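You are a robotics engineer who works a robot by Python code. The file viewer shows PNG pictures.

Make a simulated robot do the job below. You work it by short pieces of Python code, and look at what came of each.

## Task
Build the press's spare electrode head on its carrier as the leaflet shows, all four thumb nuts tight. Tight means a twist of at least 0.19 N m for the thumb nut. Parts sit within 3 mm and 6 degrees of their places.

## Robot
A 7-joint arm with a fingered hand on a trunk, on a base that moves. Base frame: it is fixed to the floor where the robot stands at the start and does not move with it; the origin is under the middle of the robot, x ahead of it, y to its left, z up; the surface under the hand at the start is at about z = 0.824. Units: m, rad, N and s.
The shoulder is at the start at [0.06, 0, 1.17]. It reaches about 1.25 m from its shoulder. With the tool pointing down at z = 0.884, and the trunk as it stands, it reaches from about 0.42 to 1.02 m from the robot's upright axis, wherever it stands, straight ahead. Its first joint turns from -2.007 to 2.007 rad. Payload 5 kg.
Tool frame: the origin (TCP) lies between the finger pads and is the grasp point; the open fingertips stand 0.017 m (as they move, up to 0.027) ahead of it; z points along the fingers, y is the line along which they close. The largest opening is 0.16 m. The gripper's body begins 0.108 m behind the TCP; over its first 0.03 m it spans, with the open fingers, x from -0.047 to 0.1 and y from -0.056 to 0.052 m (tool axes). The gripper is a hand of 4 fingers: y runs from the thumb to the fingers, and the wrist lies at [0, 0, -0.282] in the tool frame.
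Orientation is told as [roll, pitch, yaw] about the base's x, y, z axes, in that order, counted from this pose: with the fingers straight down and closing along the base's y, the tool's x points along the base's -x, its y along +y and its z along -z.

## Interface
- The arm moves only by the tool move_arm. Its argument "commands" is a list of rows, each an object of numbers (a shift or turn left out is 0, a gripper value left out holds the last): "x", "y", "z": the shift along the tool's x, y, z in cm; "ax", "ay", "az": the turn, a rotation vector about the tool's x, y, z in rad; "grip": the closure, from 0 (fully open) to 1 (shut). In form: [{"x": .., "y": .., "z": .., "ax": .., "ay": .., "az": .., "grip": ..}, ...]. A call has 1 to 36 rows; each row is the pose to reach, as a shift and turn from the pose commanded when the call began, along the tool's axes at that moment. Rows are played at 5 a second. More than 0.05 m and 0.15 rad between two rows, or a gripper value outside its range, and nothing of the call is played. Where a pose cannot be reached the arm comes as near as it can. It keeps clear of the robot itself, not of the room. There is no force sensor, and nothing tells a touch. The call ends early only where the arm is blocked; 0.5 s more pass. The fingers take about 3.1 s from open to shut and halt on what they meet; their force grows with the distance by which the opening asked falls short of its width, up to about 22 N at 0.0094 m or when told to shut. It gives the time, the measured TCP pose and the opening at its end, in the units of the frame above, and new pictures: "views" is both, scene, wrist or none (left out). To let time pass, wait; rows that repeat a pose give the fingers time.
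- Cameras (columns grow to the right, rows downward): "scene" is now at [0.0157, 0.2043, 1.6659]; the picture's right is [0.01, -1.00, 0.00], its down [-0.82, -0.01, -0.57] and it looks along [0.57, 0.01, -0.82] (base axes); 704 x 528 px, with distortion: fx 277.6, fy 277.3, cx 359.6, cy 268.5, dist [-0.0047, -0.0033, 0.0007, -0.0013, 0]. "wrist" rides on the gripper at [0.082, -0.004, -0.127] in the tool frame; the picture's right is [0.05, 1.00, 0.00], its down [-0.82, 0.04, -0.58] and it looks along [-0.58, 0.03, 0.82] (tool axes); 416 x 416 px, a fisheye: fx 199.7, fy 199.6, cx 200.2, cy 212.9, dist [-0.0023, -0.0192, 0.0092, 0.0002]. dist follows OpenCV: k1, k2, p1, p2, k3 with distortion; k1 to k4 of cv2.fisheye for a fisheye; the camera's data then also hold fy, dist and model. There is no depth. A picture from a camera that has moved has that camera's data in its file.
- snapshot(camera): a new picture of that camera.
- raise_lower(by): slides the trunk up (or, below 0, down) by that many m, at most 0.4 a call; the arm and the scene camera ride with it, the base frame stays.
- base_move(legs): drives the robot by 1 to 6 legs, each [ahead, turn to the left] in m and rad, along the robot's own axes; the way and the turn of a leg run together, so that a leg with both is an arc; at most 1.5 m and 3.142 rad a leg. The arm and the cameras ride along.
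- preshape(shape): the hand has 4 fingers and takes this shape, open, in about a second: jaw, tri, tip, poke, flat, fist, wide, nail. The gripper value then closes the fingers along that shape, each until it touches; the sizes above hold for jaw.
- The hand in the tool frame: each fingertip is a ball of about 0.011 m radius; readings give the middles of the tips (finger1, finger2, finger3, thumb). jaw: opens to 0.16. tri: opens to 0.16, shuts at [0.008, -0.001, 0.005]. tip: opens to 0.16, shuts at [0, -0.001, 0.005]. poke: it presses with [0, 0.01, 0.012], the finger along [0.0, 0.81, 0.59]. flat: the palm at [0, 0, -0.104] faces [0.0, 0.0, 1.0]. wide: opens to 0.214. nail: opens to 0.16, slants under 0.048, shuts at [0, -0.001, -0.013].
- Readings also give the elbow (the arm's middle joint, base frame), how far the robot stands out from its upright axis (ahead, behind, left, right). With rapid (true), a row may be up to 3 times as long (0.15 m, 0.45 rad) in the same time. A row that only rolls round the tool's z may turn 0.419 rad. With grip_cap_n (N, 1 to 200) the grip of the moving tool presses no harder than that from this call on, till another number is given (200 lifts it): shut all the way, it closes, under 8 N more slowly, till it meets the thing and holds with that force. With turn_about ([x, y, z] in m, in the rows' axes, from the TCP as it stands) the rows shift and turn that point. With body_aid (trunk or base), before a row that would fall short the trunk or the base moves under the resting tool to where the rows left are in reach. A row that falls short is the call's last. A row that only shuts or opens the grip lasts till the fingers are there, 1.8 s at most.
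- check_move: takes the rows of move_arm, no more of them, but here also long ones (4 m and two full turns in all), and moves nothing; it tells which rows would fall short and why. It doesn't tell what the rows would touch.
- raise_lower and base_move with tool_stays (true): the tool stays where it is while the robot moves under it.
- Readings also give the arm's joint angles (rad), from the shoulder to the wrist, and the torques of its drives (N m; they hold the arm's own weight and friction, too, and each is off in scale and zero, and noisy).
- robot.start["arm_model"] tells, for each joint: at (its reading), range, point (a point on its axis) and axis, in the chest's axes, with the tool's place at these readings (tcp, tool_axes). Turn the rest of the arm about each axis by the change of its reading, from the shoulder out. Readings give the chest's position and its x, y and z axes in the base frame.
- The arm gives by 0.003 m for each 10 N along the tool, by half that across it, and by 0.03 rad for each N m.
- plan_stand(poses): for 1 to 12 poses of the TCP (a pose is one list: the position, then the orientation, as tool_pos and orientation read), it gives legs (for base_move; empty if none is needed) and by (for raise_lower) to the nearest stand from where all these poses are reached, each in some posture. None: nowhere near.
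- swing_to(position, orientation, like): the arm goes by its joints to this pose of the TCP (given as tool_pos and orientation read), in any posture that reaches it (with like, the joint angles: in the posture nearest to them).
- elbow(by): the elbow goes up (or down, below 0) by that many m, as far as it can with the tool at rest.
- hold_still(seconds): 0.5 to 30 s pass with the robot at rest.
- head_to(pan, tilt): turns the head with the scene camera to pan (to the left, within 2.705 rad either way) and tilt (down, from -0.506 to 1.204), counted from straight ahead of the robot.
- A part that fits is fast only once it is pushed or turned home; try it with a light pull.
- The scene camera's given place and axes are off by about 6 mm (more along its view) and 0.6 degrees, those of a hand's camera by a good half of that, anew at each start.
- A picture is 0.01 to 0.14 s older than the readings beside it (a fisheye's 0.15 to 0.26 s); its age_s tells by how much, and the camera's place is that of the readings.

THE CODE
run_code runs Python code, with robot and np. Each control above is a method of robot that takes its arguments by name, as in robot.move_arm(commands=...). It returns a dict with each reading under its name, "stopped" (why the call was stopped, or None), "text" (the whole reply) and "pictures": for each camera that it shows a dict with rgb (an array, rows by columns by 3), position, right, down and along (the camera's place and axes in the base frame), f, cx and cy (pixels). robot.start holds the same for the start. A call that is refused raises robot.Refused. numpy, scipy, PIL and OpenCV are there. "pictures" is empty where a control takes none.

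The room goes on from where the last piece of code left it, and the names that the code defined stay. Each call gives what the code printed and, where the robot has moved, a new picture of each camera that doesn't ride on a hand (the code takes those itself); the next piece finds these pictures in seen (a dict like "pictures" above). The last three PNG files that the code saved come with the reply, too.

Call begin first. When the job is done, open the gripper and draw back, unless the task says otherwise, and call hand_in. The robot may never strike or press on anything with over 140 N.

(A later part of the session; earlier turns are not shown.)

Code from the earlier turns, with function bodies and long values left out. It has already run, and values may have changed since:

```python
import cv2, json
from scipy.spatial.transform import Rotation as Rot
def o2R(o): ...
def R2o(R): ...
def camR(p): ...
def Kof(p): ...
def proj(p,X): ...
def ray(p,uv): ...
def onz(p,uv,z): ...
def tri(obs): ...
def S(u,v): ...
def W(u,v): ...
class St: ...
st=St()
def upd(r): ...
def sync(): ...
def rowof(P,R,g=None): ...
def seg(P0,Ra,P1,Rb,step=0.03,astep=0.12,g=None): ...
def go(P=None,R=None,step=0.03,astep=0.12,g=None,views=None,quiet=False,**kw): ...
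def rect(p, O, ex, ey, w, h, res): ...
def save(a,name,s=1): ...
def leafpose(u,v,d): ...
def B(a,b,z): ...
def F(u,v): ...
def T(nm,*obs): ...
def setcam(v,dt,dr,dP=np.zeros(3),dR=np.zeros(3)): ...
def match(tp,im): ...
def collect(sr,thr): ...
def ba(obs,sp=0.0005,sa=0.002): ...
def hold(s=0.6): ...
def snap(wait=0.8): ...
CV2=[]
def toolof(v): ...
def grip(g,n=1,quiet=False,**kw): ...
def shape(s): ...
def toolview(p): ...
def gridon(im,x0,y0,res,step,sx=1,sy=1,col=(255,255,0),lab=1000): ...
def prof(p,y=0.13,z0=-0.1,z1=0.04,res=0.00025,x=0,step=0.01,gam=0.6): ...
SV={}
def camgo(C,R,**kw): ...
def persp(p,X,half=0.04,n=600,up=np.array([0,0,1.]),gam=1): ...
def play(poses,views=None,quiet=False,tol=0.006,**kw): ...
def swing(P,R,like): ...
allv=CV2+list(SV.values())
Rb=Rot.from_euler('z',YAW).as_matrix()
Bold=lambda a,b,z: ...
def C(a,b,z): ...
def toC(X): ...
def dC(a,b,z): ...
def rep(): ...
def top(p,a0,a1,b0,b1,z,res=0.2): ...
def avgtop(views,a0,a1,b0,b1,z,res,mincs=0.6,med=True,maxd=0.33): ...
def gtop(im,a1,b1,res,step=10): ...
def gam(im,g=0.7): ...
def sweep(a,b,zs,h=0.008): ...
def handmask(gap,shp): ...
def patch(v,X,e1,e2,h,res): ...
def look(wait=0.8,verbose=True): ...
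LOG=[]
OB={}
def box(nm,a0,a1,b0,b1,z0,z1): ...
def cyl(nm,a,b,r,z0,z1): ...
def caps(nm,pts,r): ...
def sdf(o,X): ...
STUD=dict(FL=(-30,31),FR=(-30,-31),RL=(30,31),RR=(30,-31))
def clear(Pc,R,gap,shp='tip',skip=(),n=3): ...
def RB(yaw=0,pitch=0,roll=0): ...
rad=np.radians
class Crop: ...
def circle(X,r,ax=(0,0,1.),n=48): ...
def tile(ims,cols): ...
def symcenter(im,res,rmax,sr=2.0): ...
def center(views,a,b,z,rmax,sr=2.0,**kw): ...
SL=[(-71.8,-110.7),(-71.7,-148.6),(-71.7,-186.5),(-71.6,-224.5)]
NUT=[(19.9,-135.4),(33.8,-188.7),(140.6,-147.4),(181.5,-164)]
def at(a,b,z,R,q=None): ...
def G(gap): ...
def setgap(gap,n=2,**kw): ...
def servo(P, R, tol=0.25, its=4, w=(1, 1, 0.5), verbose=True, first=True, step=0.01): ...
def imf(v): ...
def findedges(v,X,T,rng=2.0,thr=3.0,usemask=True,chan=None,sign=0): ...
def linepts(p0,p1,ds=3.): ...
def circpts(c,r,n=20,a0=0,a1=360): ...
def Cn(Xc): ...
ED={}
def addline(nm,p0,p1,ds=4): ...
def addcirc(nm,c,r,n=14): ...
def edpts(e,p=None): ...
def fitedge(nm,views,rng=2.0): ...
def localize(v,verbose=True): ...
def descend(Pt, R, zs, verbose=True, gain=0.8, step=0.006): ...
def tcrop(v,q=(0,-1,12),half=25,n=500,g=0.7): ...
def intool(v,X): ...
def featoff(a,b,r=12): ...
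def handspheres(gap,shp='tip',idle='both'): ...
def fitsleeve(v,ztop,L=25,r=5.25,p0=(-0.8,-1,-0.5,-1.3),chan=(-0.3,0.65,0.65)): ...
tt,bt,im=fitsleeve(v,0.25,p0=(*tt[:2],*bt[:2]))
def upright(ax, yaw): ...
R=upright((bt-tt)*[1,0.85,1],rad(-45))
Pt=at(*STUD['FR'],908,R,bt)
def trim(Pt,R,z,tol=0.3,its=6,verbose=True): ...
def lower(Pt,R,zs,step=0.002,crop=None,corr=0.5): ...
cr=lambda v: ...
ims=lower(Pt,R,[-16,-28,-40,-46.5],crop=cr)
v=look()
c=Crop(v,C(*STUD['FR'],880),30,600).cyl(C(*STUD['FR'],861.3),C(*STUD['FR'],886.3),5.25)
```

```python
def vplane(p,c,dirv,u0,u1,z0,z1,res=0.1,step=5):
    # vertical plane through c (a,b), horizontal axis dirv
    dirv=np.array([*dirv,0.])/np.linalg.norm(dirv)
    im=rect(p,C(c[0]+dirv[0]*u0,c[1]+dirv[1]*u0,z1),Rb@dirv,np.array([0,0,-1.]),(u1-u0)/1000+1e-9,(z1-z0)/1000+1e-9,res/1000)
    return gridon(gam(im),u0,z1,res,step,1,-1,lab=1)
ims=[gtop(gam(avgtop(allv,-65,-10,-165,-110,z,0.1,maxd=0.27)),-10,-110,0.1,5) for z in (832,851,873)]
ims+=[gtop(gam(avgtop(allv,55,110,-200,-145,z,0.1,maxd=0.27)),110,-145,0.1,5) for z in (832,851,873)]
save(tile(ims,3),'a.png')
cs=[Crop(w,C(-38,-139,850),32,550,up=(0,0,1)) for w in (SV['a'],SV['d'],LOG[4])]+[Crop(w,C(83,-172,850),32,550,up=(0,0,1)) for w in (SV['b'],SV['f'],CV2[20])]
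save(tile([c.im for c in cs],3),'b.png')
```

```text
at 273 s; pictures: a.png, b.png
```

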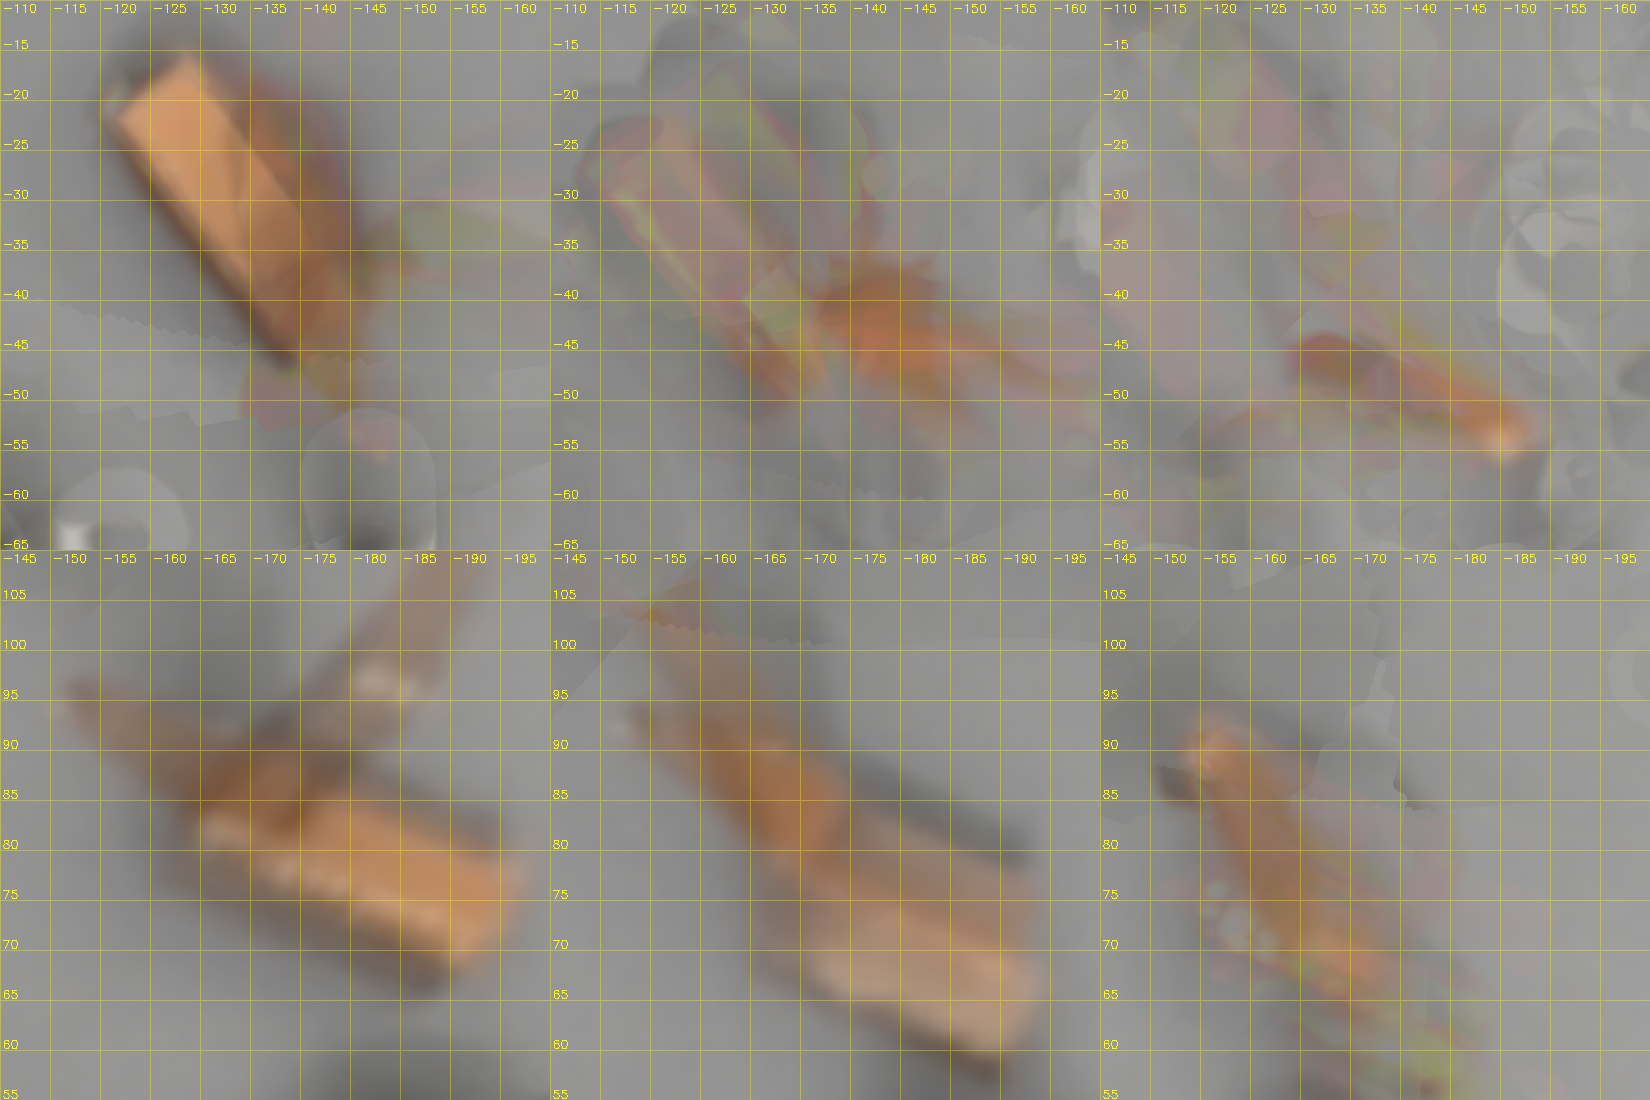

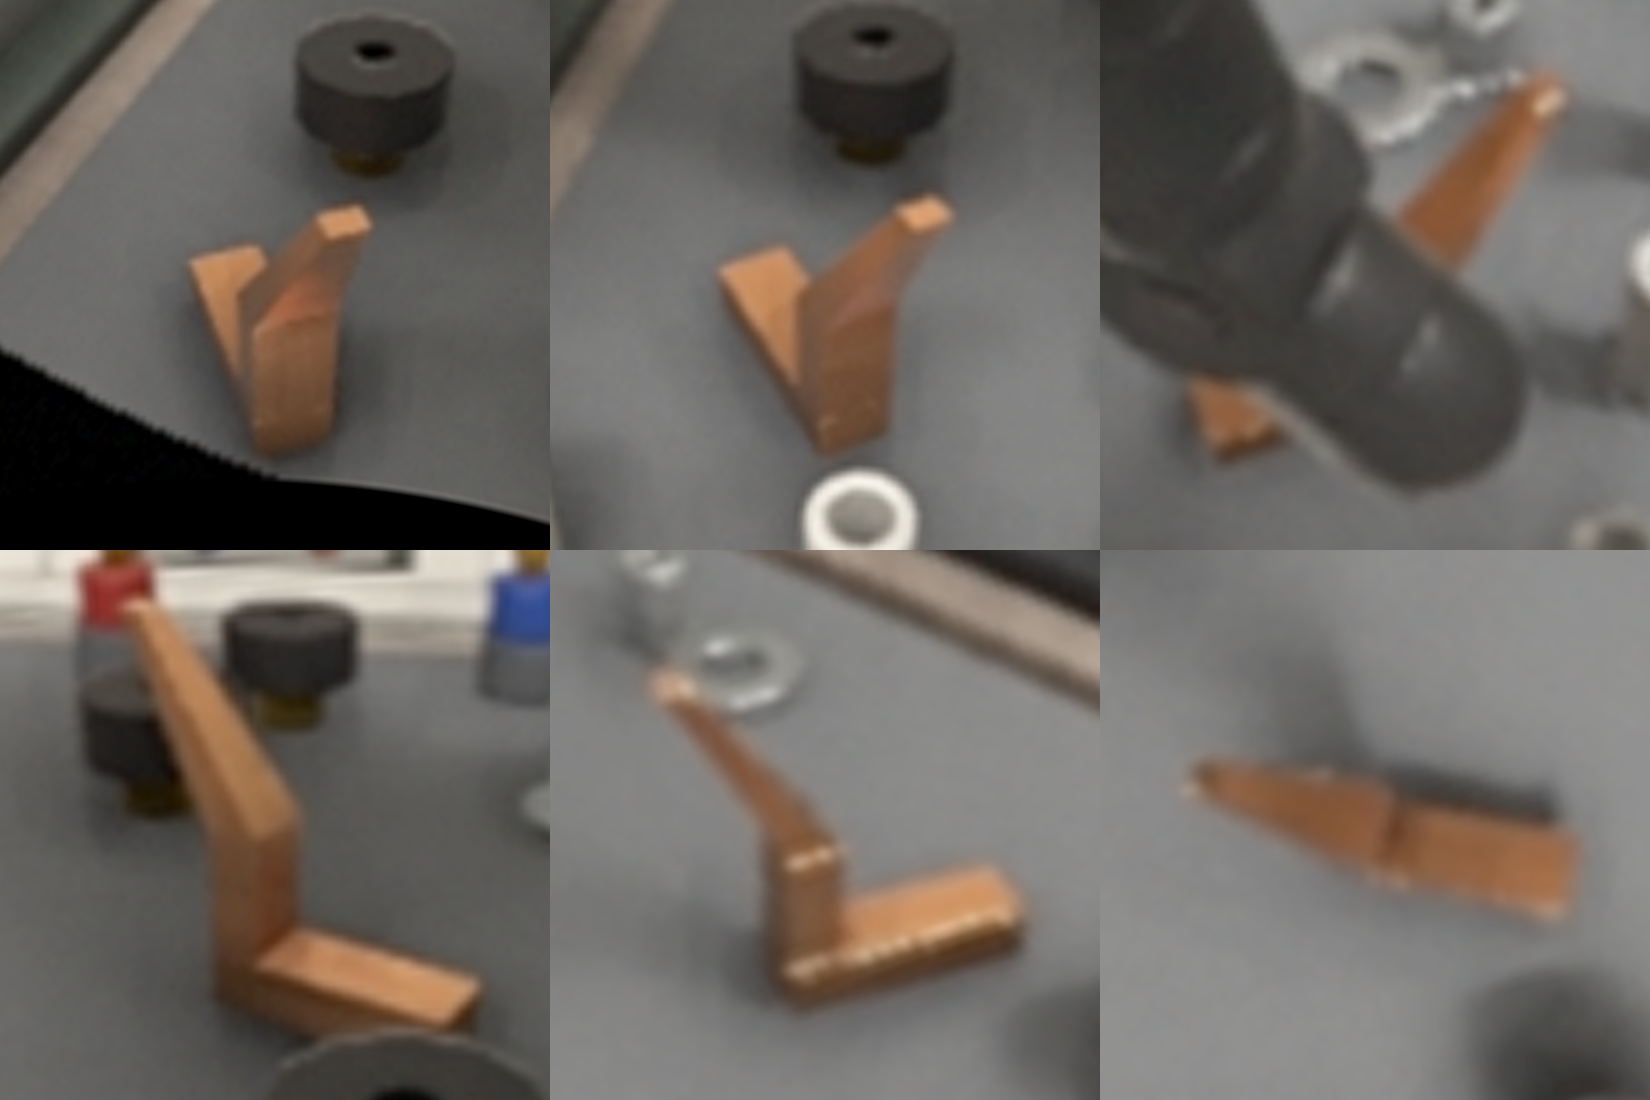

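```python
caps('e0',[(-22,-127,829),(-40.5,-140.5,829),(-40.5,-140.5,849),(-47,-145.5,861)],5); caps('e0t',[(-47,-145.5,861),(-53.5,-150.5,872)],3)
caps('e1',[(74,-192,829),(84.5,-169,829),(84.5,-169,849),(87,-162,861)],5); caps('e1t',[(87,-162,861),(90,-155.5,872)],3)
SAX=np.array([0,-0.08,1.])
def pick_sleeve(k,yaw,gap=19):
    R=upright(SAX,rad(yaw)); Pt=at(*SL[k],845,R,(-0.3,-0.9,5))
    print('clear',[clear(toC(Pt)+[0,0,dz],R,gap,skip=['sl%d'%k,'table'],n=2) for dz in (0,15,30)])
    if st.P[2]<0.945: go(np.r_[st.P[:2],0.95])
    go(Pt+[0,0,0.10],R,g=G(gap)); print(st.r['joint angles'])
    go(Pt+[0,0,0.035],R,step=0.02,quiet=True); look()
    v=descend(Pt,R,[14,4,0]); v=trim(Pt,R,0,tol=0.5,its=2)
    play([(st.P,st.R,1.0)]*3,grip_cap_n=10,quiet=True); v1=look()
    zt=intool(v1,C(*SL[k],851))[2]; print('gap',v1['gap'],'ztop',zt)
    go(st.P+[0,0,0.02],step=0.005,quiet=True); go(np.r_[st.P[:2],0.955],step=0.02,quiet=True); OB.pop('sl%d'%k)
    return zt,[tcrop(w,half=25).im for w in (v,v1)]
def meas_sleeve(zt,yaw=45):
    R=upright(SAX,rad(yaw)); d=np.array([np.cos(rad(yaw)),np.sin(rad(yaw))])
    go(at(*(np.array([188,0])-45*d),940,R),R); v=look(1.5)
    return fitsleeve(v,zt,p0=(-1,-0.3,-1,-2.3))
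zt,ims=pick_sleeve(3,65)
tt,bt,im=meas_sleeve(zt); save(np.hstack(ims+[cv2.resize(im,(500,500))]),'a.png')
```

```text
clear [[(9.8, 'lenses', 'th'), (19.0, 'sl2', 'f0')], [(17.1, 'lenses', 'th'), (20.5, 'sl2', 'f0')], [(27.8, 'sl2', 'f0'), (28.0, 'lenses', 'th')]]
t 273.3 C [-32.7 -28.7 950.8] yaw -0.786 err mm [-0.5  1.5  0.8] mrad [ 3. -2. -1.] gap 0.02
t 276.9 C [ -71.  -224.8  950.1] yaw 1.133 err mm [ 1.2 -0.3  0. ] mrad [ 6.  3. -2.] gap 0.0194
[0.499, 0.527, 0.473, 2.077, -0.363, 0.707, -2.922]
loc n=0/209 TCP [ -71.9  -227.79  886.71] sd [0.15 0.19 0.23] -cmd [ 0.28 -3.22  1.65] rot-cmd [ 5.3  4.2 -3.4]
 z+14.0 true-aim [-1.9   1.1  -0.34] mrad [ 8.   4.3 -8. ] gap 19.4
 z+4.0 true-aim [1.3  0.04 2.16] mrad [ 5.4  3.1 -5.1] gap 19.4
 z+0.0 true-aim [0.14 0.07 0.89] mrad [ 3.7  2.8 -4.4] gap 19.4
loc n=0/137 TCP [ -71.92 -224.37  850.91] sd [0.14 0.18 0.22] -cmd [-0.06 -1.89  2.05] rot-cmd [ 3.9  3.4 -5. ]
gap 6.8999999999999995 ztop -0.12263086944671046
t 291.5 C [155.4 -32.  944.7] yaw 0.784 err mm [-0.4 -0.6 -0.4] mrad [-5.  2. -2.] gap 0.0062
loc n=28/312 TCP [155.43 -32.72 945.18] sd [0.08 0.05 0.05] -cmd [-0.32 -1.33  0.11] rot-cmd [-4.4 -0.7 -1.5]
sleeve top [-0.61 -0.78] bottom [-0.68 -1.83] res 0.13
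at 293 s; pictures: scene, a.png
```

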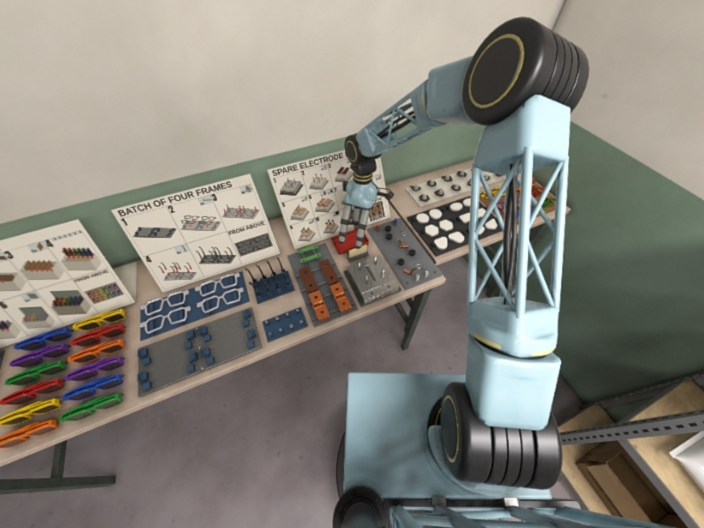

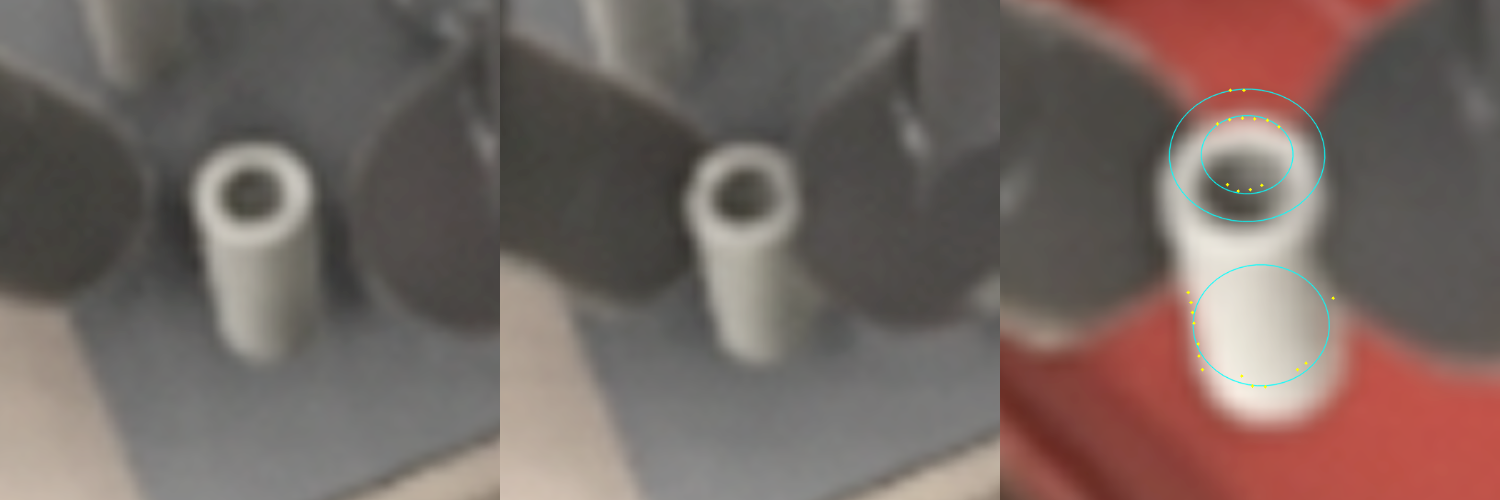

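```python
tt,bt,im=fitsleeve(LOG[-1],zt,p0=(2.2,-0.7,2.4,-2.3))
v=look(1.5); print(v['gap'],v['tips']); tt,bt,im2=fitsleeve(v,zt,p0=(*tt[:2],*bt[:2])); save(np.hstack([im,im2]),'a.png')
save(np.hstack([w['rgb'][::-1,::-1] for w in LOG[-5:-2]]),'b.png',1.4)
```

```text
sleeve top [ 2.03 -0.62] bottom [ 2.22 -2.76] res 0.09
loc n=27/312 TCP [155.44 -32.72 945.15] sd [0.08 0.05 0.05] -cmd [-0.32 -1.32  0.08] rot-cmd [-4.5 -0.9 -1.5]
5.7 [[ 0.0304  0.1021  0.0008]
 [-0.0002  0.0123  0.0069]
 [-0.0304  0.1024  0.001 ]
 [-0.0002 -0.0164  0.0039]]
sleeve top [ 2.03 -0.67] bottom [ 2.26 -2.77] res 0.11
at 294 s; pictures: scene, a.png, b.png
```

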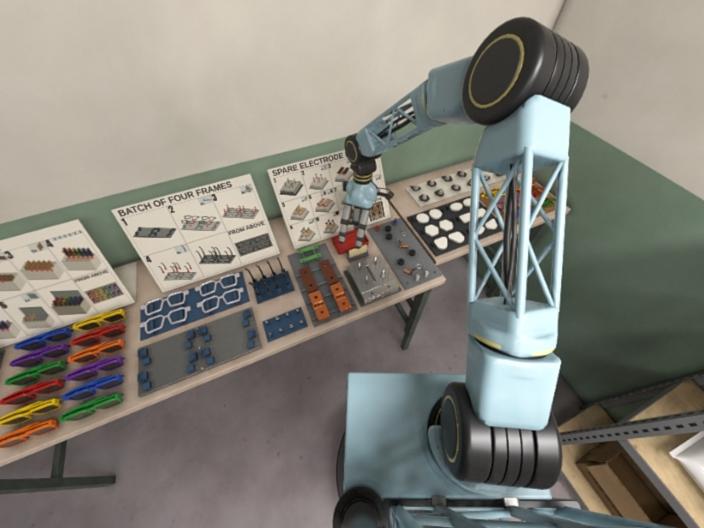

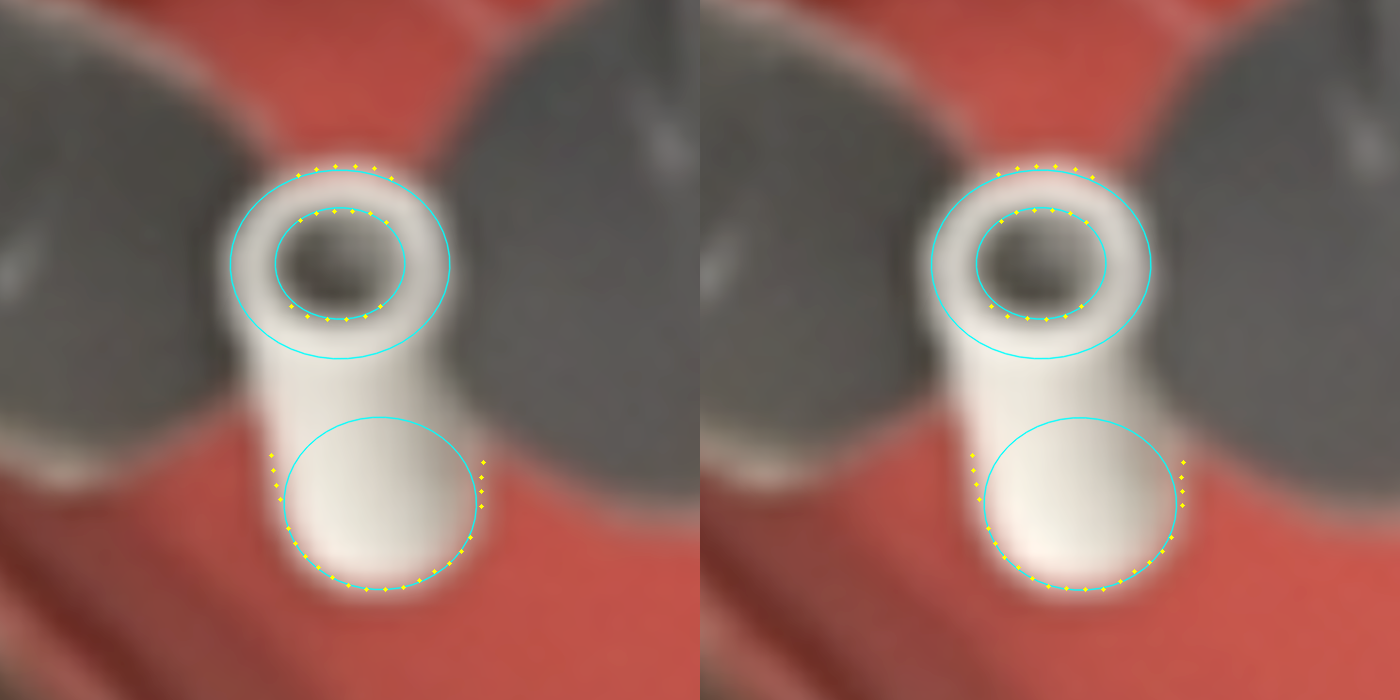

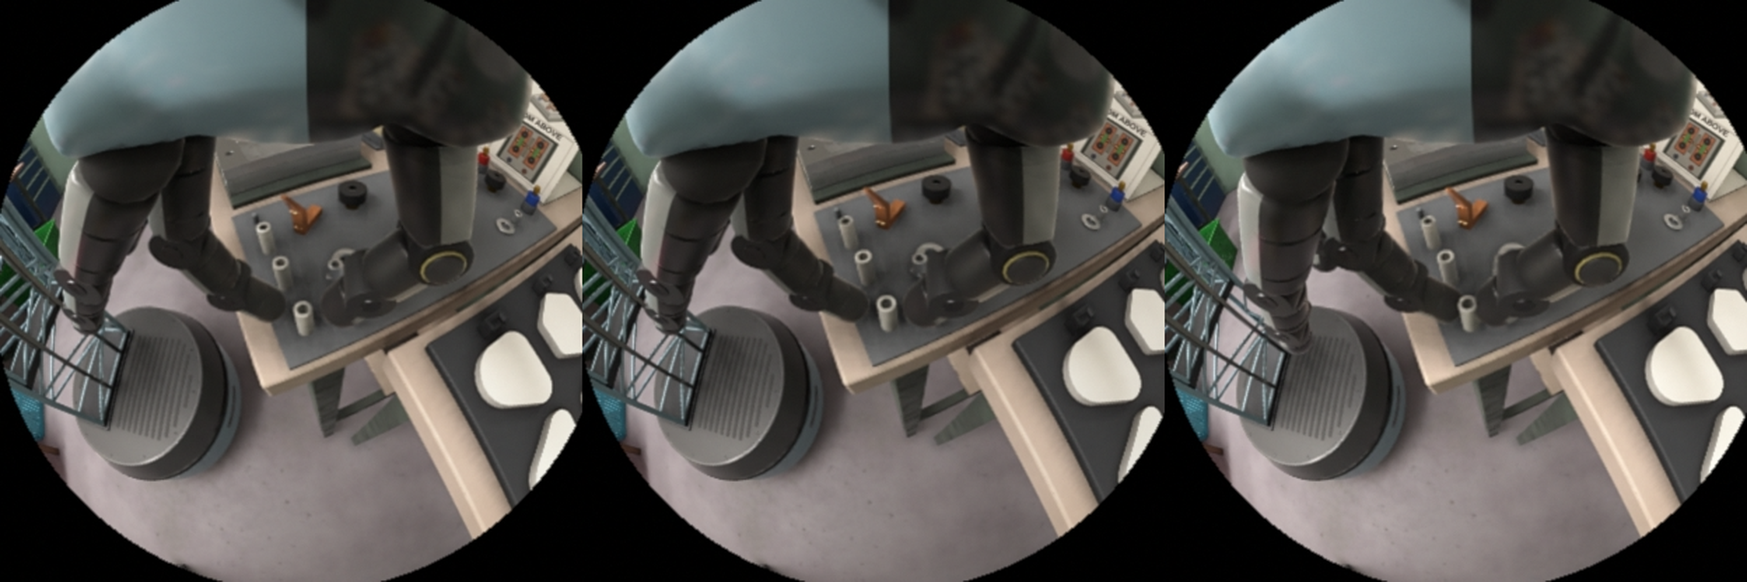

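```python
for k in ('k_l','k_f','base_r','base_l'): ED[k]['on']=False
SL[1]=(-71.5,-148.6); SL[2]=(-71.5,-186.65); SL[3]=(-71.5,-224.7)
for k in (1,2,3):
    addcirc('slo%d'%k,(*SL[k],850.9),5.3,10); addcirc('sli%d'%k,(*SL[k],850.9),3.0,8)
addcirc('lugo0',(-23,-185.3,828),10.5,16); addcirc('lugo1',(140.7,-214.3,828),10.5,16)
for nm in('lugo0','lugo1'): fitedge(nm,allv,2); e=fitedge(nm,allv,1.3); print(nm,e['p'],e['sd'])
for k in (1,2,3):
    addcirc('nuth%d'%k,(*NUT[k],846.5),2.8,8); e=fitedge('nuth%d'%k,allv,1.3); print(e['p'],e['sd'])
for w in LOG[-7:-2]: localize(w); print('    meas-cmd',np.round((w['P']-w['Pc'])@Rb*1000,2), np.round(intool(w,C(*SL[3],851)),2))
w=LOG[-3]; c=tcrop(w,half=40,n=800)
for k in (1,2,3): c.circ(intool(w,C(*SL[k],851))/1000,5.3)
save(c.im,'a.png')
```

```text
lugo0 [ -23.5988 -185.8327  828.8642   10.4118] 0.21753596584983798
lugo1 [ 140.6921 -214.8141  828.9197   10.4337] 0.264857229269114
[  33.779  -188.8031  846.4715    2.8528] 0.24715926188312173
[ 140.6313 -147.3278  846.4306    2.8183] 0.21238530736242098
[ 181.4314 -163.6426  846.536     2.6761] 0.17881824220608794
loc n=2/220 TCP [ -71.76 -225.84  885.27] sd [0.12 0.17 0.23] -cmd [ 0.42 -1.28  0.21] rot-cmd [ 5.3  3.4 -3.1]
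    meas-cmd [ 0.35 -0.43 -0.06] [-1.03 -2.67 34.17]
loc n=1/181 TCP [ -72.42 -222.26  863.17] sd [0.1  0.18 0.23] -cmd [ 0.04 -0.92 -0.06] rot-cmd [ 5.7  4.8 -4.1]
    meas-cmd [-0.69  0.15 -0.23] [ 1.86 -2.92 11.96]
loc n=2/168 TCP [ -70.85 -222.32  854.63] sd [0.09 0.17 0.21] -cmd [-0.29  0.12  0.82] rot-cmd [ 5.7  2.6 -4.1]
    meas-cmd [-0.43  0.69  0.99] [ 2.45 -0.73  3.57]
loc n=1/160 TCP [ -72.04 -222.32  849.2 ] sd [0.09 0.19 0.23] -cmd [-0.19  0.16  0.35] rot-cmd [ 3.9  3.8 -4.6]
    meas-cmd [-1.11  1.21  0.65] [ 1.92 -1.35 -1.92]
loc n=1/137 TCP [ -72.03 -222.21  849.16] sd [0.11 0.23 0.24] -cmd [-0.18  0.26  0.31] rot-cmd [ 3.9  3.7 -5. ]
    meas-cmd [-1.11  1.21  0.65] [ 2.02 -1.38 -1.96]
at 294 s; pictures: a.png
```

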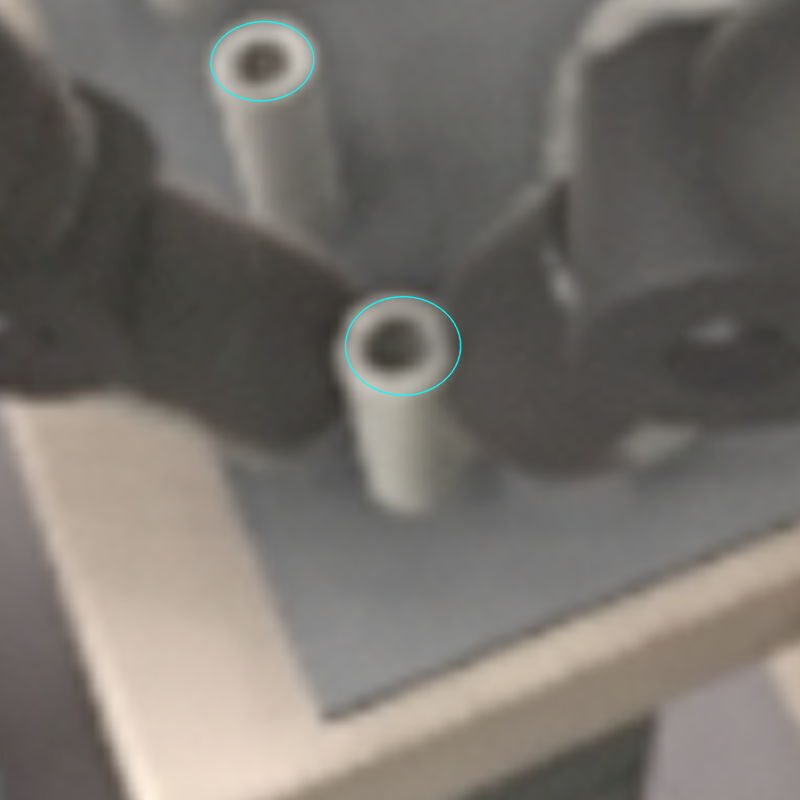

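```python
for n_ in('slo3','sli3'): ED[n_]['on']=False
tt,bt,im=fitsleeve(LOG[-1],-1.1,p0=(2.6,-0.7,2.8,-2.7))
def start_sleeve(k,yaw,tt,bt):
    R=upright((bt-tt),rad(yaw)); Pt=at(*STUD[k],908,R,bt)
    print('clear',clear(toC(Pt)-[0,0,47],R,10,skip=['stud'+k,'carrier']))
    go(Pt+[0,0,0.025],R); look()
    v=descend(Pt,R,[12,6,2]); v=trim(Pt,R,2)
    cr=lambda v: tcrop(v,q=(0,-1,14),half=22,n=400).circ(bt/1000,5.25).circ(tt/1000,3.1).im
    ims=[cr(v)]+lower(Pt,R,[-1,-4,-8],step=0.001,crop=cr); save(tile(ims,4),'a.png'); return Pt,R,cr
Pt,R,cr=start_sleeve('RR',45,tt,bt)
```

```text
sleeve top [ 2.64 -0.65] bottom [ 2.69 -2.79] res 0.1
clear [(14.3, 'studFL', 'j30'), (25.8, 'studRL', 'j-30'), (28.1, 'studFR', 'j30')]
t 295.9 C [ 29.7 -30.5 957.1] yaw 0.787 err mm [-1.6 -1.9  0. ] mrad [ 1. -7.  2.] gap 0.0068
loc n=26/390 TCP [ 29.97 -31.06 957.59] sd [0.08 0.07 0.09] -cmd [-1.38 -2.45  0.53] rot-cmd [ 1.3 -1.6 -0.5]
 z+12.0 true-aim [-0.13  1.23 -0.06] mrad [ 1.  -1.7 -0.6] gap 6.5
 z+6.0 true-aim [0.1  0.32 0.12] mrad [ 0.4 -1.6 -1. ] gap 6.5
 z+2.0 true-aim [0.18 0.34 0.28] mrad [ 0.4 -1.6 -0.5] gap 6.5
  trim by [-0.15 -0.29 -0.11] -> [ 1.18  0.06 -0.02] [0.161, 0.609, 0.531, 2.011, -0.38, 0.691, -2.187]
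  trim by [-1.01 -0.05  0.01] -> [ 0.46  0.46 -0.07] [0.159, 0.607, 0.531, 2.014, -0.38, 0.689, -2.185]
  trim by [-0.39 -0.39  0.03] -> [ 0.2  -0.45 -0.27] [0.161, 0.607, 0.531, 2.014, -0.38, 0.689, -2.187]
  trim by [-0.17  0.38  0.11] -> [ 0.24 -0.39 -0.24] [0.161, 0.607, 0.531, 2.014, -0.38, 0.689, -2.187]
  trim by [-0.2   0.33  0.09] -> [-0.57  0.11  0.62] [0.161, 0.606, 0.531, 2.016, -0.38, 0.689, -2.187]
  trim by [ 0.48 -0.09 -0.25] -> [ 0.69 -0.33  0.29] [0.161, 0.607, 0.531, 2.012, -0.38, 0.691, -2.187]
 cmd z-1.0 true [-0.3   0.52 -0.84] dz 0.16 mrad [ 0.5 -1.9 -0.9] gap 6.7 tq [-32.36, -9.92, -0.2]
 cmd z-4.0 true [-0.16  0.7  -3.84] dz 0.16 mrad [ 0.4 -1.8 -0.7] gap 6.7 tq [-31.9, -10.73, -0.11]
 cmd z-8.0 true [-0.3  -0.08 -7.74] dz 0.26 mrad [ 0.5 -2.2 -0.9] gap 6.7 tq [-32.25, -10.53, -0.09]
at 312 s; pictures: scene, a.png
```

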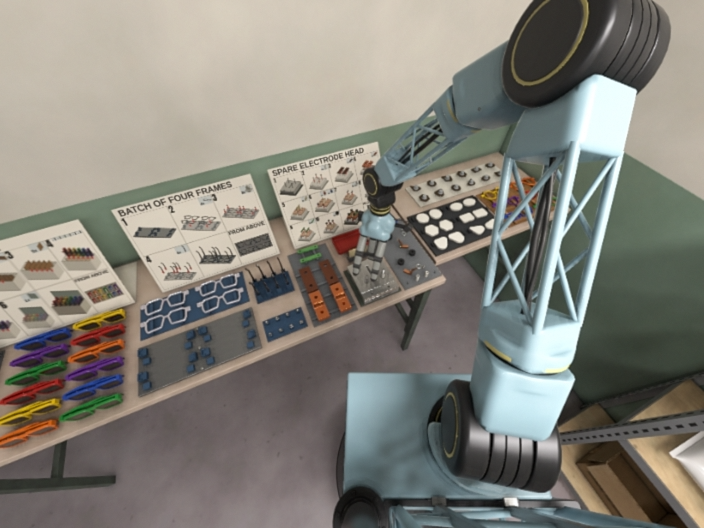

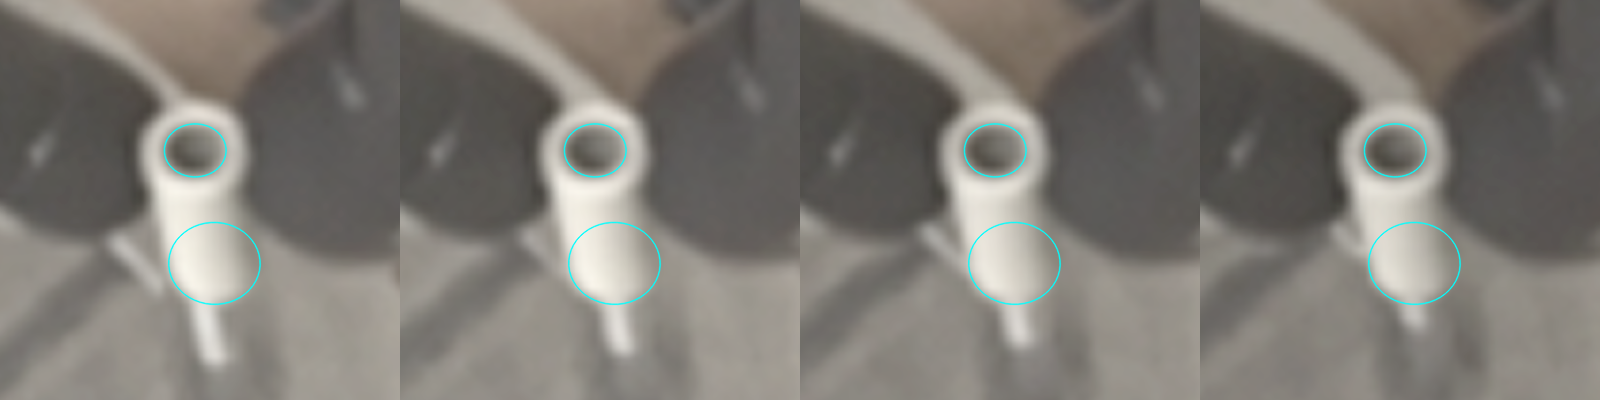

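```python
def finish_sleeve(k,Pt,R,cr):
    ims=lower(Pt,R,[-20,-36,-46.3],crop=cr)
    assert abs((LOG[-1]['Pt']-Pt)[2]*1000+46.3)<2
    setgap(20,3); go(st.P+[0,0,0.06],step=0.008,quiet=True); v=look(); cyl('sl'+k,*STUD[k],5.3,861,886.3)
    return ims+[Crop(v,C(*STUD[k],880),30,400).circ(C(*STUD[k],886.3),5.25).im]
ims=finish_sleeve('RR',Pt,R,cr); save(tile(ims,4),'a.png')
def fitsleeve2(v,zt):
    # coarse start from the white silhouette's lower end
    tv=toolview(v); best=None
    for x0 in np.arange(-4,4.1,0.5):
        for y0 in np.arange(-4,0.1,0.5):
            X,T_=circpts((x0,y0,zt+25),5.25,14,-75,75); u,nr,ok,g=findedges(tv,X/1000,T_,0.5,usemask=False,chan=(-0.5,0.75,0.75))
            sc=np.sum(g*ok)
            if best is None or sc>best[0]: best=(sc,x0,y0)
    return fitsleeve(v,zt,p0=(best[1],best[2]+2,best[1],best[2]))
def meas_sleeve(zt,yaw=45):
    R=upright(SAX,rad(yaw)); d=np.array([np.cos(rad(yaw)),np.sin(rad(yaw))])
    go(at(*(np.array([188,0])-45*d),940,R),R); v=look(1.5)
    return fitsleeve2(v,zt)
R_=upright(SAX,rad(45)); print([(y_,clear(toC(at(*SL[2],845,upright(SAX,rad(y_)))),upright(SAX,rad(y_)),18,skip=['sl2','table'],n=2)) for y_ in (35,40,45,50)])
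```

```text
cmd z-20.0 true [ -0.72  -0.22 -19.41] dz 0.59 mrad [ 0.3 -2.6 -0.6] gap 7.3 tq [-31.58, -9.21, 0.23]
 cmd z-36.0 true [  0.25   0.7  -35.35] dz 0.65 mrad [ 0.5 -3.2 -0.8] gap 5.5 tq [-31.63, -8.06, 0.74]
 cmd z-46.3 true [  0.57   0.62 -44.77] dz 1.53 mrad [-0.4 -3.  -0.3] gap 5.3 tq [-32.08, -7.13, 0.99]
gap 0.021 [[0.0306, 0.1239, -0.0144], [0.0006, 0.0208, 0.0049], [-0.0301, 0.1246, -0.0144], [0.0005, -0.0226, 0.004]]
loc n=26/384 TCP [ 31.89 -29.82 946.64] sd [0.08 0.06 0.09] -cmd [ 0.31 -1.36  0.88] rot-cmd [ 0.6 -1.8 -0.5]
[(35, [(6.0, 'sl1', 'f0'), (8.2, 'lug0', 'th')]), (40, [(6.4, 'lug0', 'th'), (8.4, 'sl1', 'f0')]), (45, [(4.7, 'lug0', 'th'), (10.6, 'sl1', 'f0')]), (50, [(3.0, 'lug0', 'th'), (12.8, 'sl1', 'f0')])]
at 324 s; pictures: scene, a.png
```

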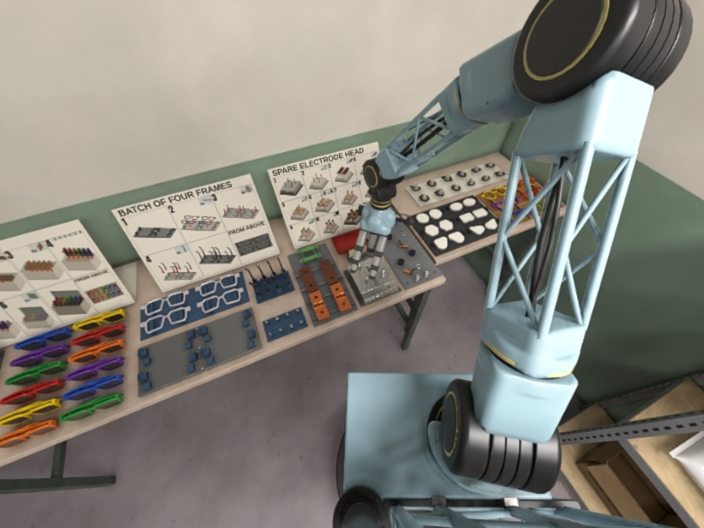

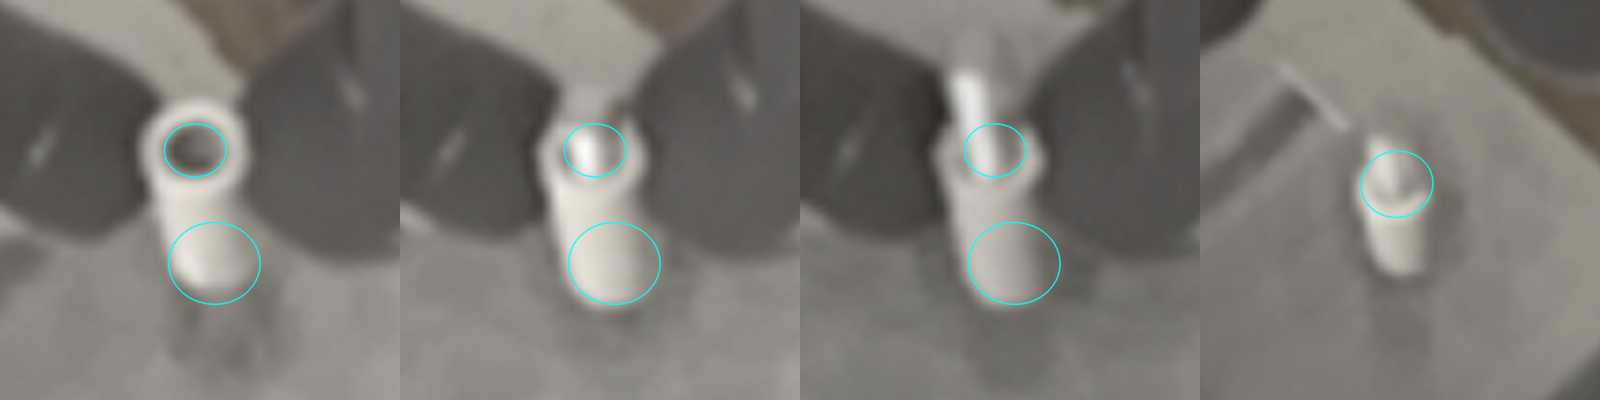

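```python
zt,ims=pick_sleeve(2,38,18)
for n_ in('slo2','sli2'): ED[n_]['on']=False
tt,bt,im=meas_sleeve(zt); save(np.hstack(ims+[cv2.resize(im,(500,500))]),'a.png')
```

```text
clear [[(7.4, 'lug0', 'th'), (7.7, 'sl1', 'f0')], [(11.7, 'sl1', 'f0'), (13.7, 'lug0', 'th')], [(21.1, 'sl1', 'f0'), (23.0, 'e0t', 'f0')]]
t 325.6 C [ -71.5 -183.6  950.8] yaw 0.665 err mm [0.5 2.9 0.7] mrad [2. 3. 2.] gap 0.0187
[0.489, 0.506, 0.508, 2.133, -0.333, 0.661, -2.424]
loc n=1/137 TCP [ -71.9  -186.26  884.63] sd [0.13 0.2  0.29] -cmd [ 0.14  0.18 -0.43] rot-cmd [-1.3  5.2  3.6]
 z+14.0 true-aim [1.11 0.19 0.14] mrad [ 1.9  3.1 -0.3] gap 18.7
 z+4.0 true-aim [-0.61 -1.15  0.31] mrad [0.9 3.7 1.6] gap 18.7
 z+0.0 true-aim [-0.49  0.14  0.61] mrad [-0.1  3.5 -0.5] gap 18.7
  trim by [ 0.42 -0.11 -0.24] -> [-0.47  0.15  0.59] [0.393, 0.675, 0.389, 2.138, -0.463, 0.489, -2.32]
loc n=0/56 TCP [ -72.89 -185.93  850.87] sd [0.23 0.36 0.33] -cmd [-0.63 -0.15  1.2 ] rot-cmd [0.7 4.7 0.6]
gap 6.1000000000000005 ztop -0.24837026736518422
t 340.7 C [156.8 -30.7 944.9] yaw 0.787 err mm [ 1.   0.7 -0.2] mrad [-1. -1.  1.] gap 0.006
loc n=28/308 TCP [156.   -31.01 945.13] sd [0.08 0.05 0.06] -cmd [0.24 0.39 0.07] rot-cmd [-2.8 -4.6  0.1]
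sleeve top [-1.21 -1.04] bottom [-1.2  -3.17] res 0.08
at 342 s; pictures: scene, a.png
```

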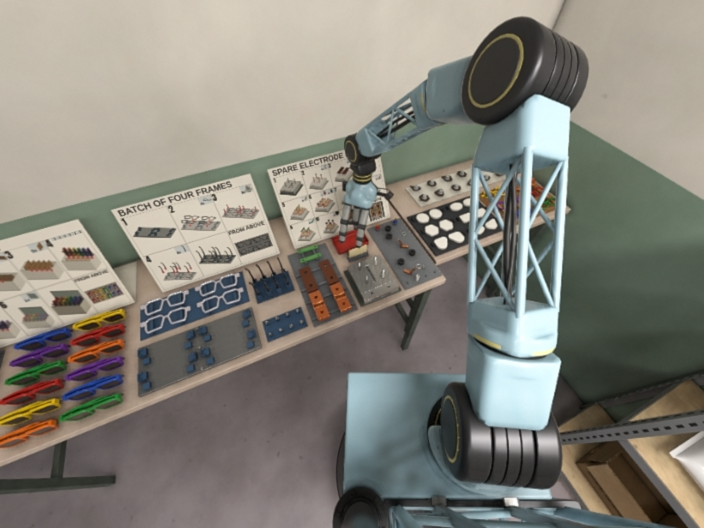

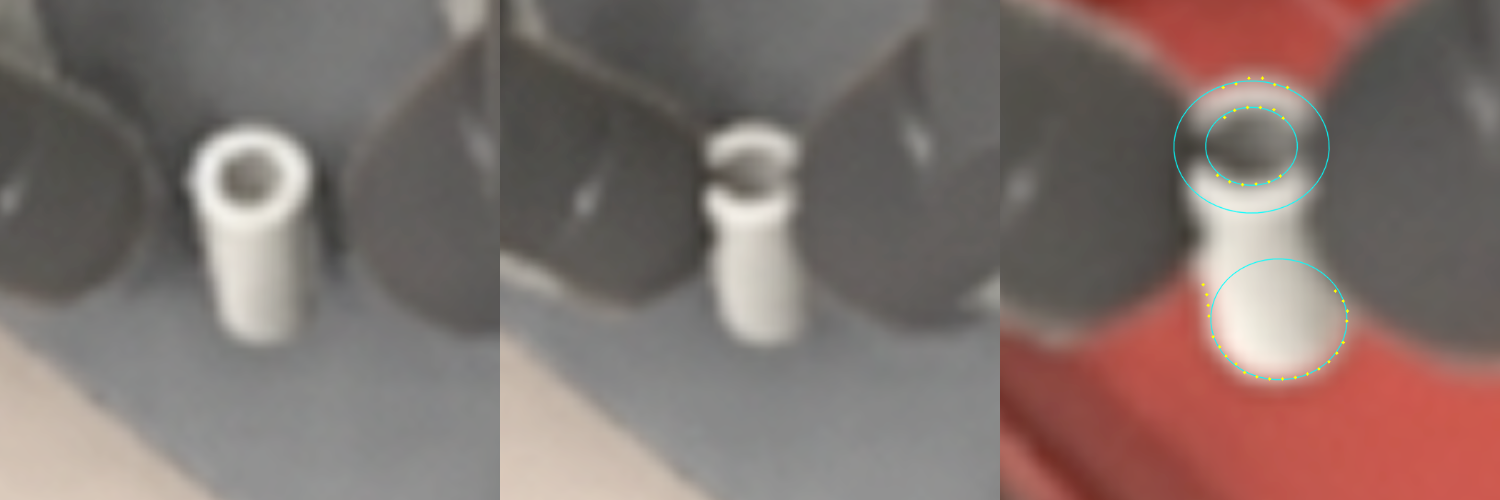

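```python
def trim(Pt,R,z,tol=0.45,its=5,verbose=True):
    v=LOG[-1]
    for i in range(its):
        e=(Pt+[0,0,z/1000]-v['Pt'])@Rb*1000
        if np.hypot(e[0],e[1])<tol: break
        d=e*[0.6,0.6,0.3]
        go(st.P+dC(*d),quiet=True); v=look(0.5,verbose=False)
        if verbose: print('  trim by',np.round(d,2),'->',np.round((v['Pt']-Pt)@Rb*1000-[0,0,z],2))
    return v
Pt,R,cr=start_sleeve('RL',45,tt,bt)
```

```text
clear [(26.4, 'studFL', 'f0'), (26.7, 'studRR', 'th'), (27.3, 'blR', 'j-30')]
t 343.7 C [ 29.3  29.5 957.3] yaw 0.787 err mm [ 0.9 -1.4 -0.6] mrad [-3. -2.  2.] gap 0.006
loc n=25/342 TCP [ 28.22  29.1  957.62] sd [0.09 0.07 0.11] -cmd [-0.17 -1.8  -0.31] rot-cmd [-2.4  2.1  1.2]
 z+12.0 true-aim [-0.09  1.01  0.92] mrad [-2.   1.7  1.7] gap 5.9
 z+6.0 true-aim [-0.4  -0.61  0.05] mrad [-1.7  1.8  1.5] gap 5.9
 z+2.0 true-aim [ 0.15  0.37 -0.17] mrad [-1.8  1.8  1.4] gap 5.9
 cmd z-1.0 true [-0.05 -0.26 -0.76] dz 0.24 mrad [-2.2  1.3  1.4] gap 5.9 tq [-31.21, -10.3, -0.13]
 cmd z-4.0 true [ 0.45 -0.3  -3.4 ] dz 0.60 mrad [-2.   2.3  1.6] gap 5.9 tq [-30.82, -10.26, -0.19]
 cmd z-8.0 true [-0.08  0.22 -7.37] dz 0.63 mrad [-1.9  1.9  1.5] gap 5.9 tq [-31.49, -9.93, -0.11]
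at 354 s; pictures: scene, a.png
```

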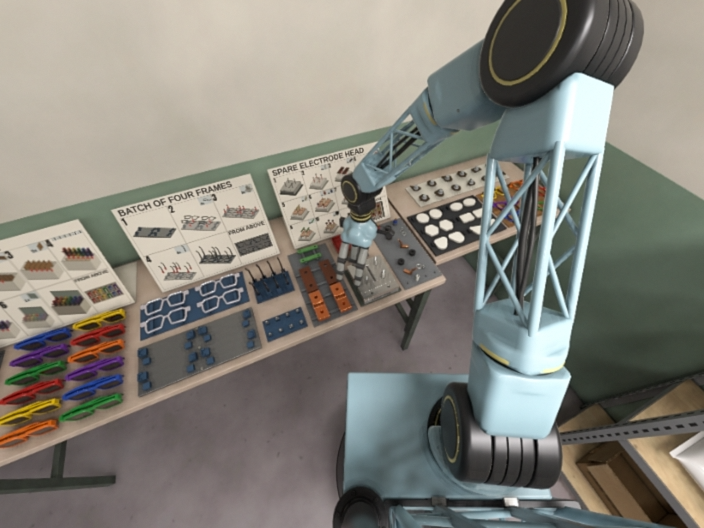

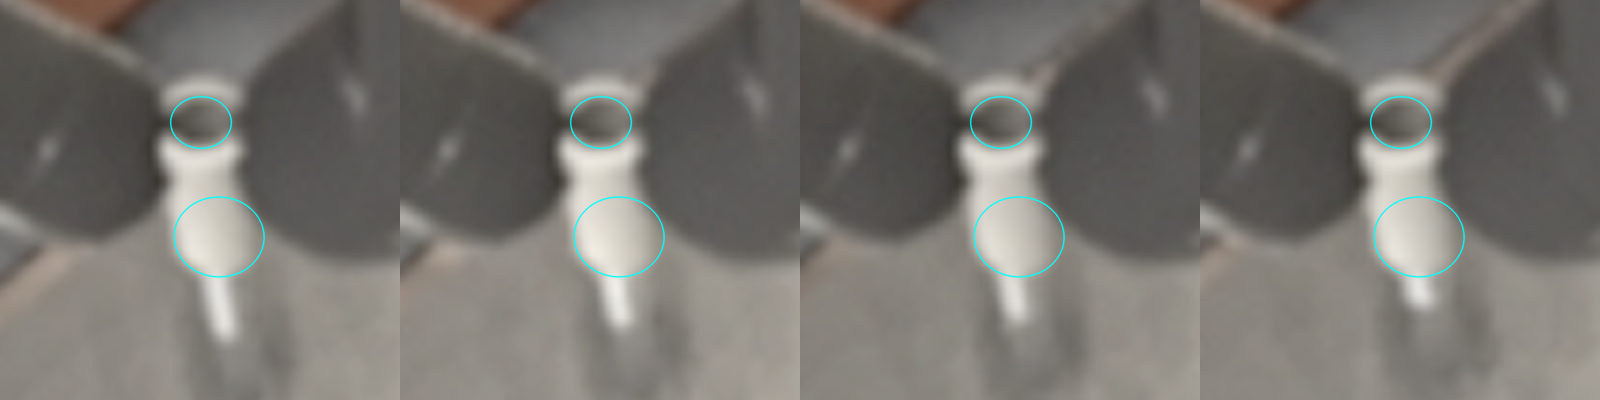

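```python
play([(st.P,st.R,1.0)]*2,grip_cap_n=6,quiet=True)
ims=finish_sleeve('RL',Pt,R,cr); save(tile(ims,4),'a.png')
for y_ in (20,25,30,35,40,45,-195):
    R_=upright(SAX,rad(y_)); print(y_,[clear(toC(at(*SL[1],845+dz,R_)),R_,18,skip=['sl1','table'],n=2) for dz in (0,15,25)])
```

```text
cmd z-20.0 true [ -0.53   0.43 -19.41] dz 0.59 mrad [-2.4  2.1  1.9] gap 6.2 tq [-31.69, -9.78, -0.21]
 cmd z-36.0 true [  0.15   0.02 -35.91] dz 0.09 mrad [-3.2  1.5  1.4] gap 6.2 tq [-33.11, -9.92, -0.08]
 cmd z-46.3 true [  0.76   0.28 -45.34] dz 0.96 mrad [-3.8  2.3  1.6] gap 6.2 tq [-32.54, -9.05, -0.17]
gap 0.019 [[0.0301, 0.1205, -0.0113], [0.0, 0.02, 0.0069], [-0.0306, 0.1247, -0.0151], [0.0001, -0.0233, 0.0038]]
loc n=23/334 TCP [ 28.87  30.65 947.29] sd [0.09 0.07 0.1 ] -cmd [-0.14 -1.4   0.66] rot-cmd [-2.1  2.   1.5]
20 [[(-20.1, 'carrier', 'j-30'), (14.9, 'e0t', 'th')], [(-5.1, 'carrier', 'j-30'), (9.1, 'e0t', 'th')], [(4.9, 'carrier', 'j-30'), (6.1, 'e0t', 'th')]]
25 [[(-15.0, 'carrier', 'j-30'), (13.5, 'e0t', 'th')], [(-5.1, 'carrier', 'j-30'), (7.7, 'e0t', 'th')], [(4.7, 'e0t', 'th'), (4.9, 'carrier', 'j-30')]]
30 [[(-7.8, 'carrier', 'j-30'), (12.1, 'e0t', 'th')], [(-3.4, 'carrier', 'j-30'), (6.2, 'e0t', 'th')], [(3.2, 'e0t', 'th'), (5.6, 'carrier', 'j-30')]]
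35 [[(-0.1, 'carrier', 'j-30'), (10.4, 'e0', 'th')], [(3.1, 'carrier', 'j-30'), (4.7, 'e0t', 'th')], [(1.8, 'e0t', 'th'), (8.5, 'e0', 'th')]]
40 [[(7.2, 'carrier', 'j-30'), (8.5, 'e0', 'th')], [(3.3, 'e0t', 'th'), (5.5, 'e0', 'th')], [(0.3, 'e0t', 'th'), (6.9, 'e0', 'th')]]
45 [[(6.7, 'e0', 'th'), (7.6, 'e0t', 'th')], [(1.8, 'e0t', 'th'), (3.8, 'e0', 'th')], [(-1.3, 'e0t', 'th'), (5.4, 'e0', 'th')]]
-195 [[(11.4, 'e0', 'th'), (14.1, 'lenses', 'j30')], [(8.9, 'e0', 'th'), (10.9, 'e0t', 'th')], [(10.2, 'e0', 'th'), (10.3, 'e0t', 'th')]]
at 367 s; pictures: scene, a.png
```

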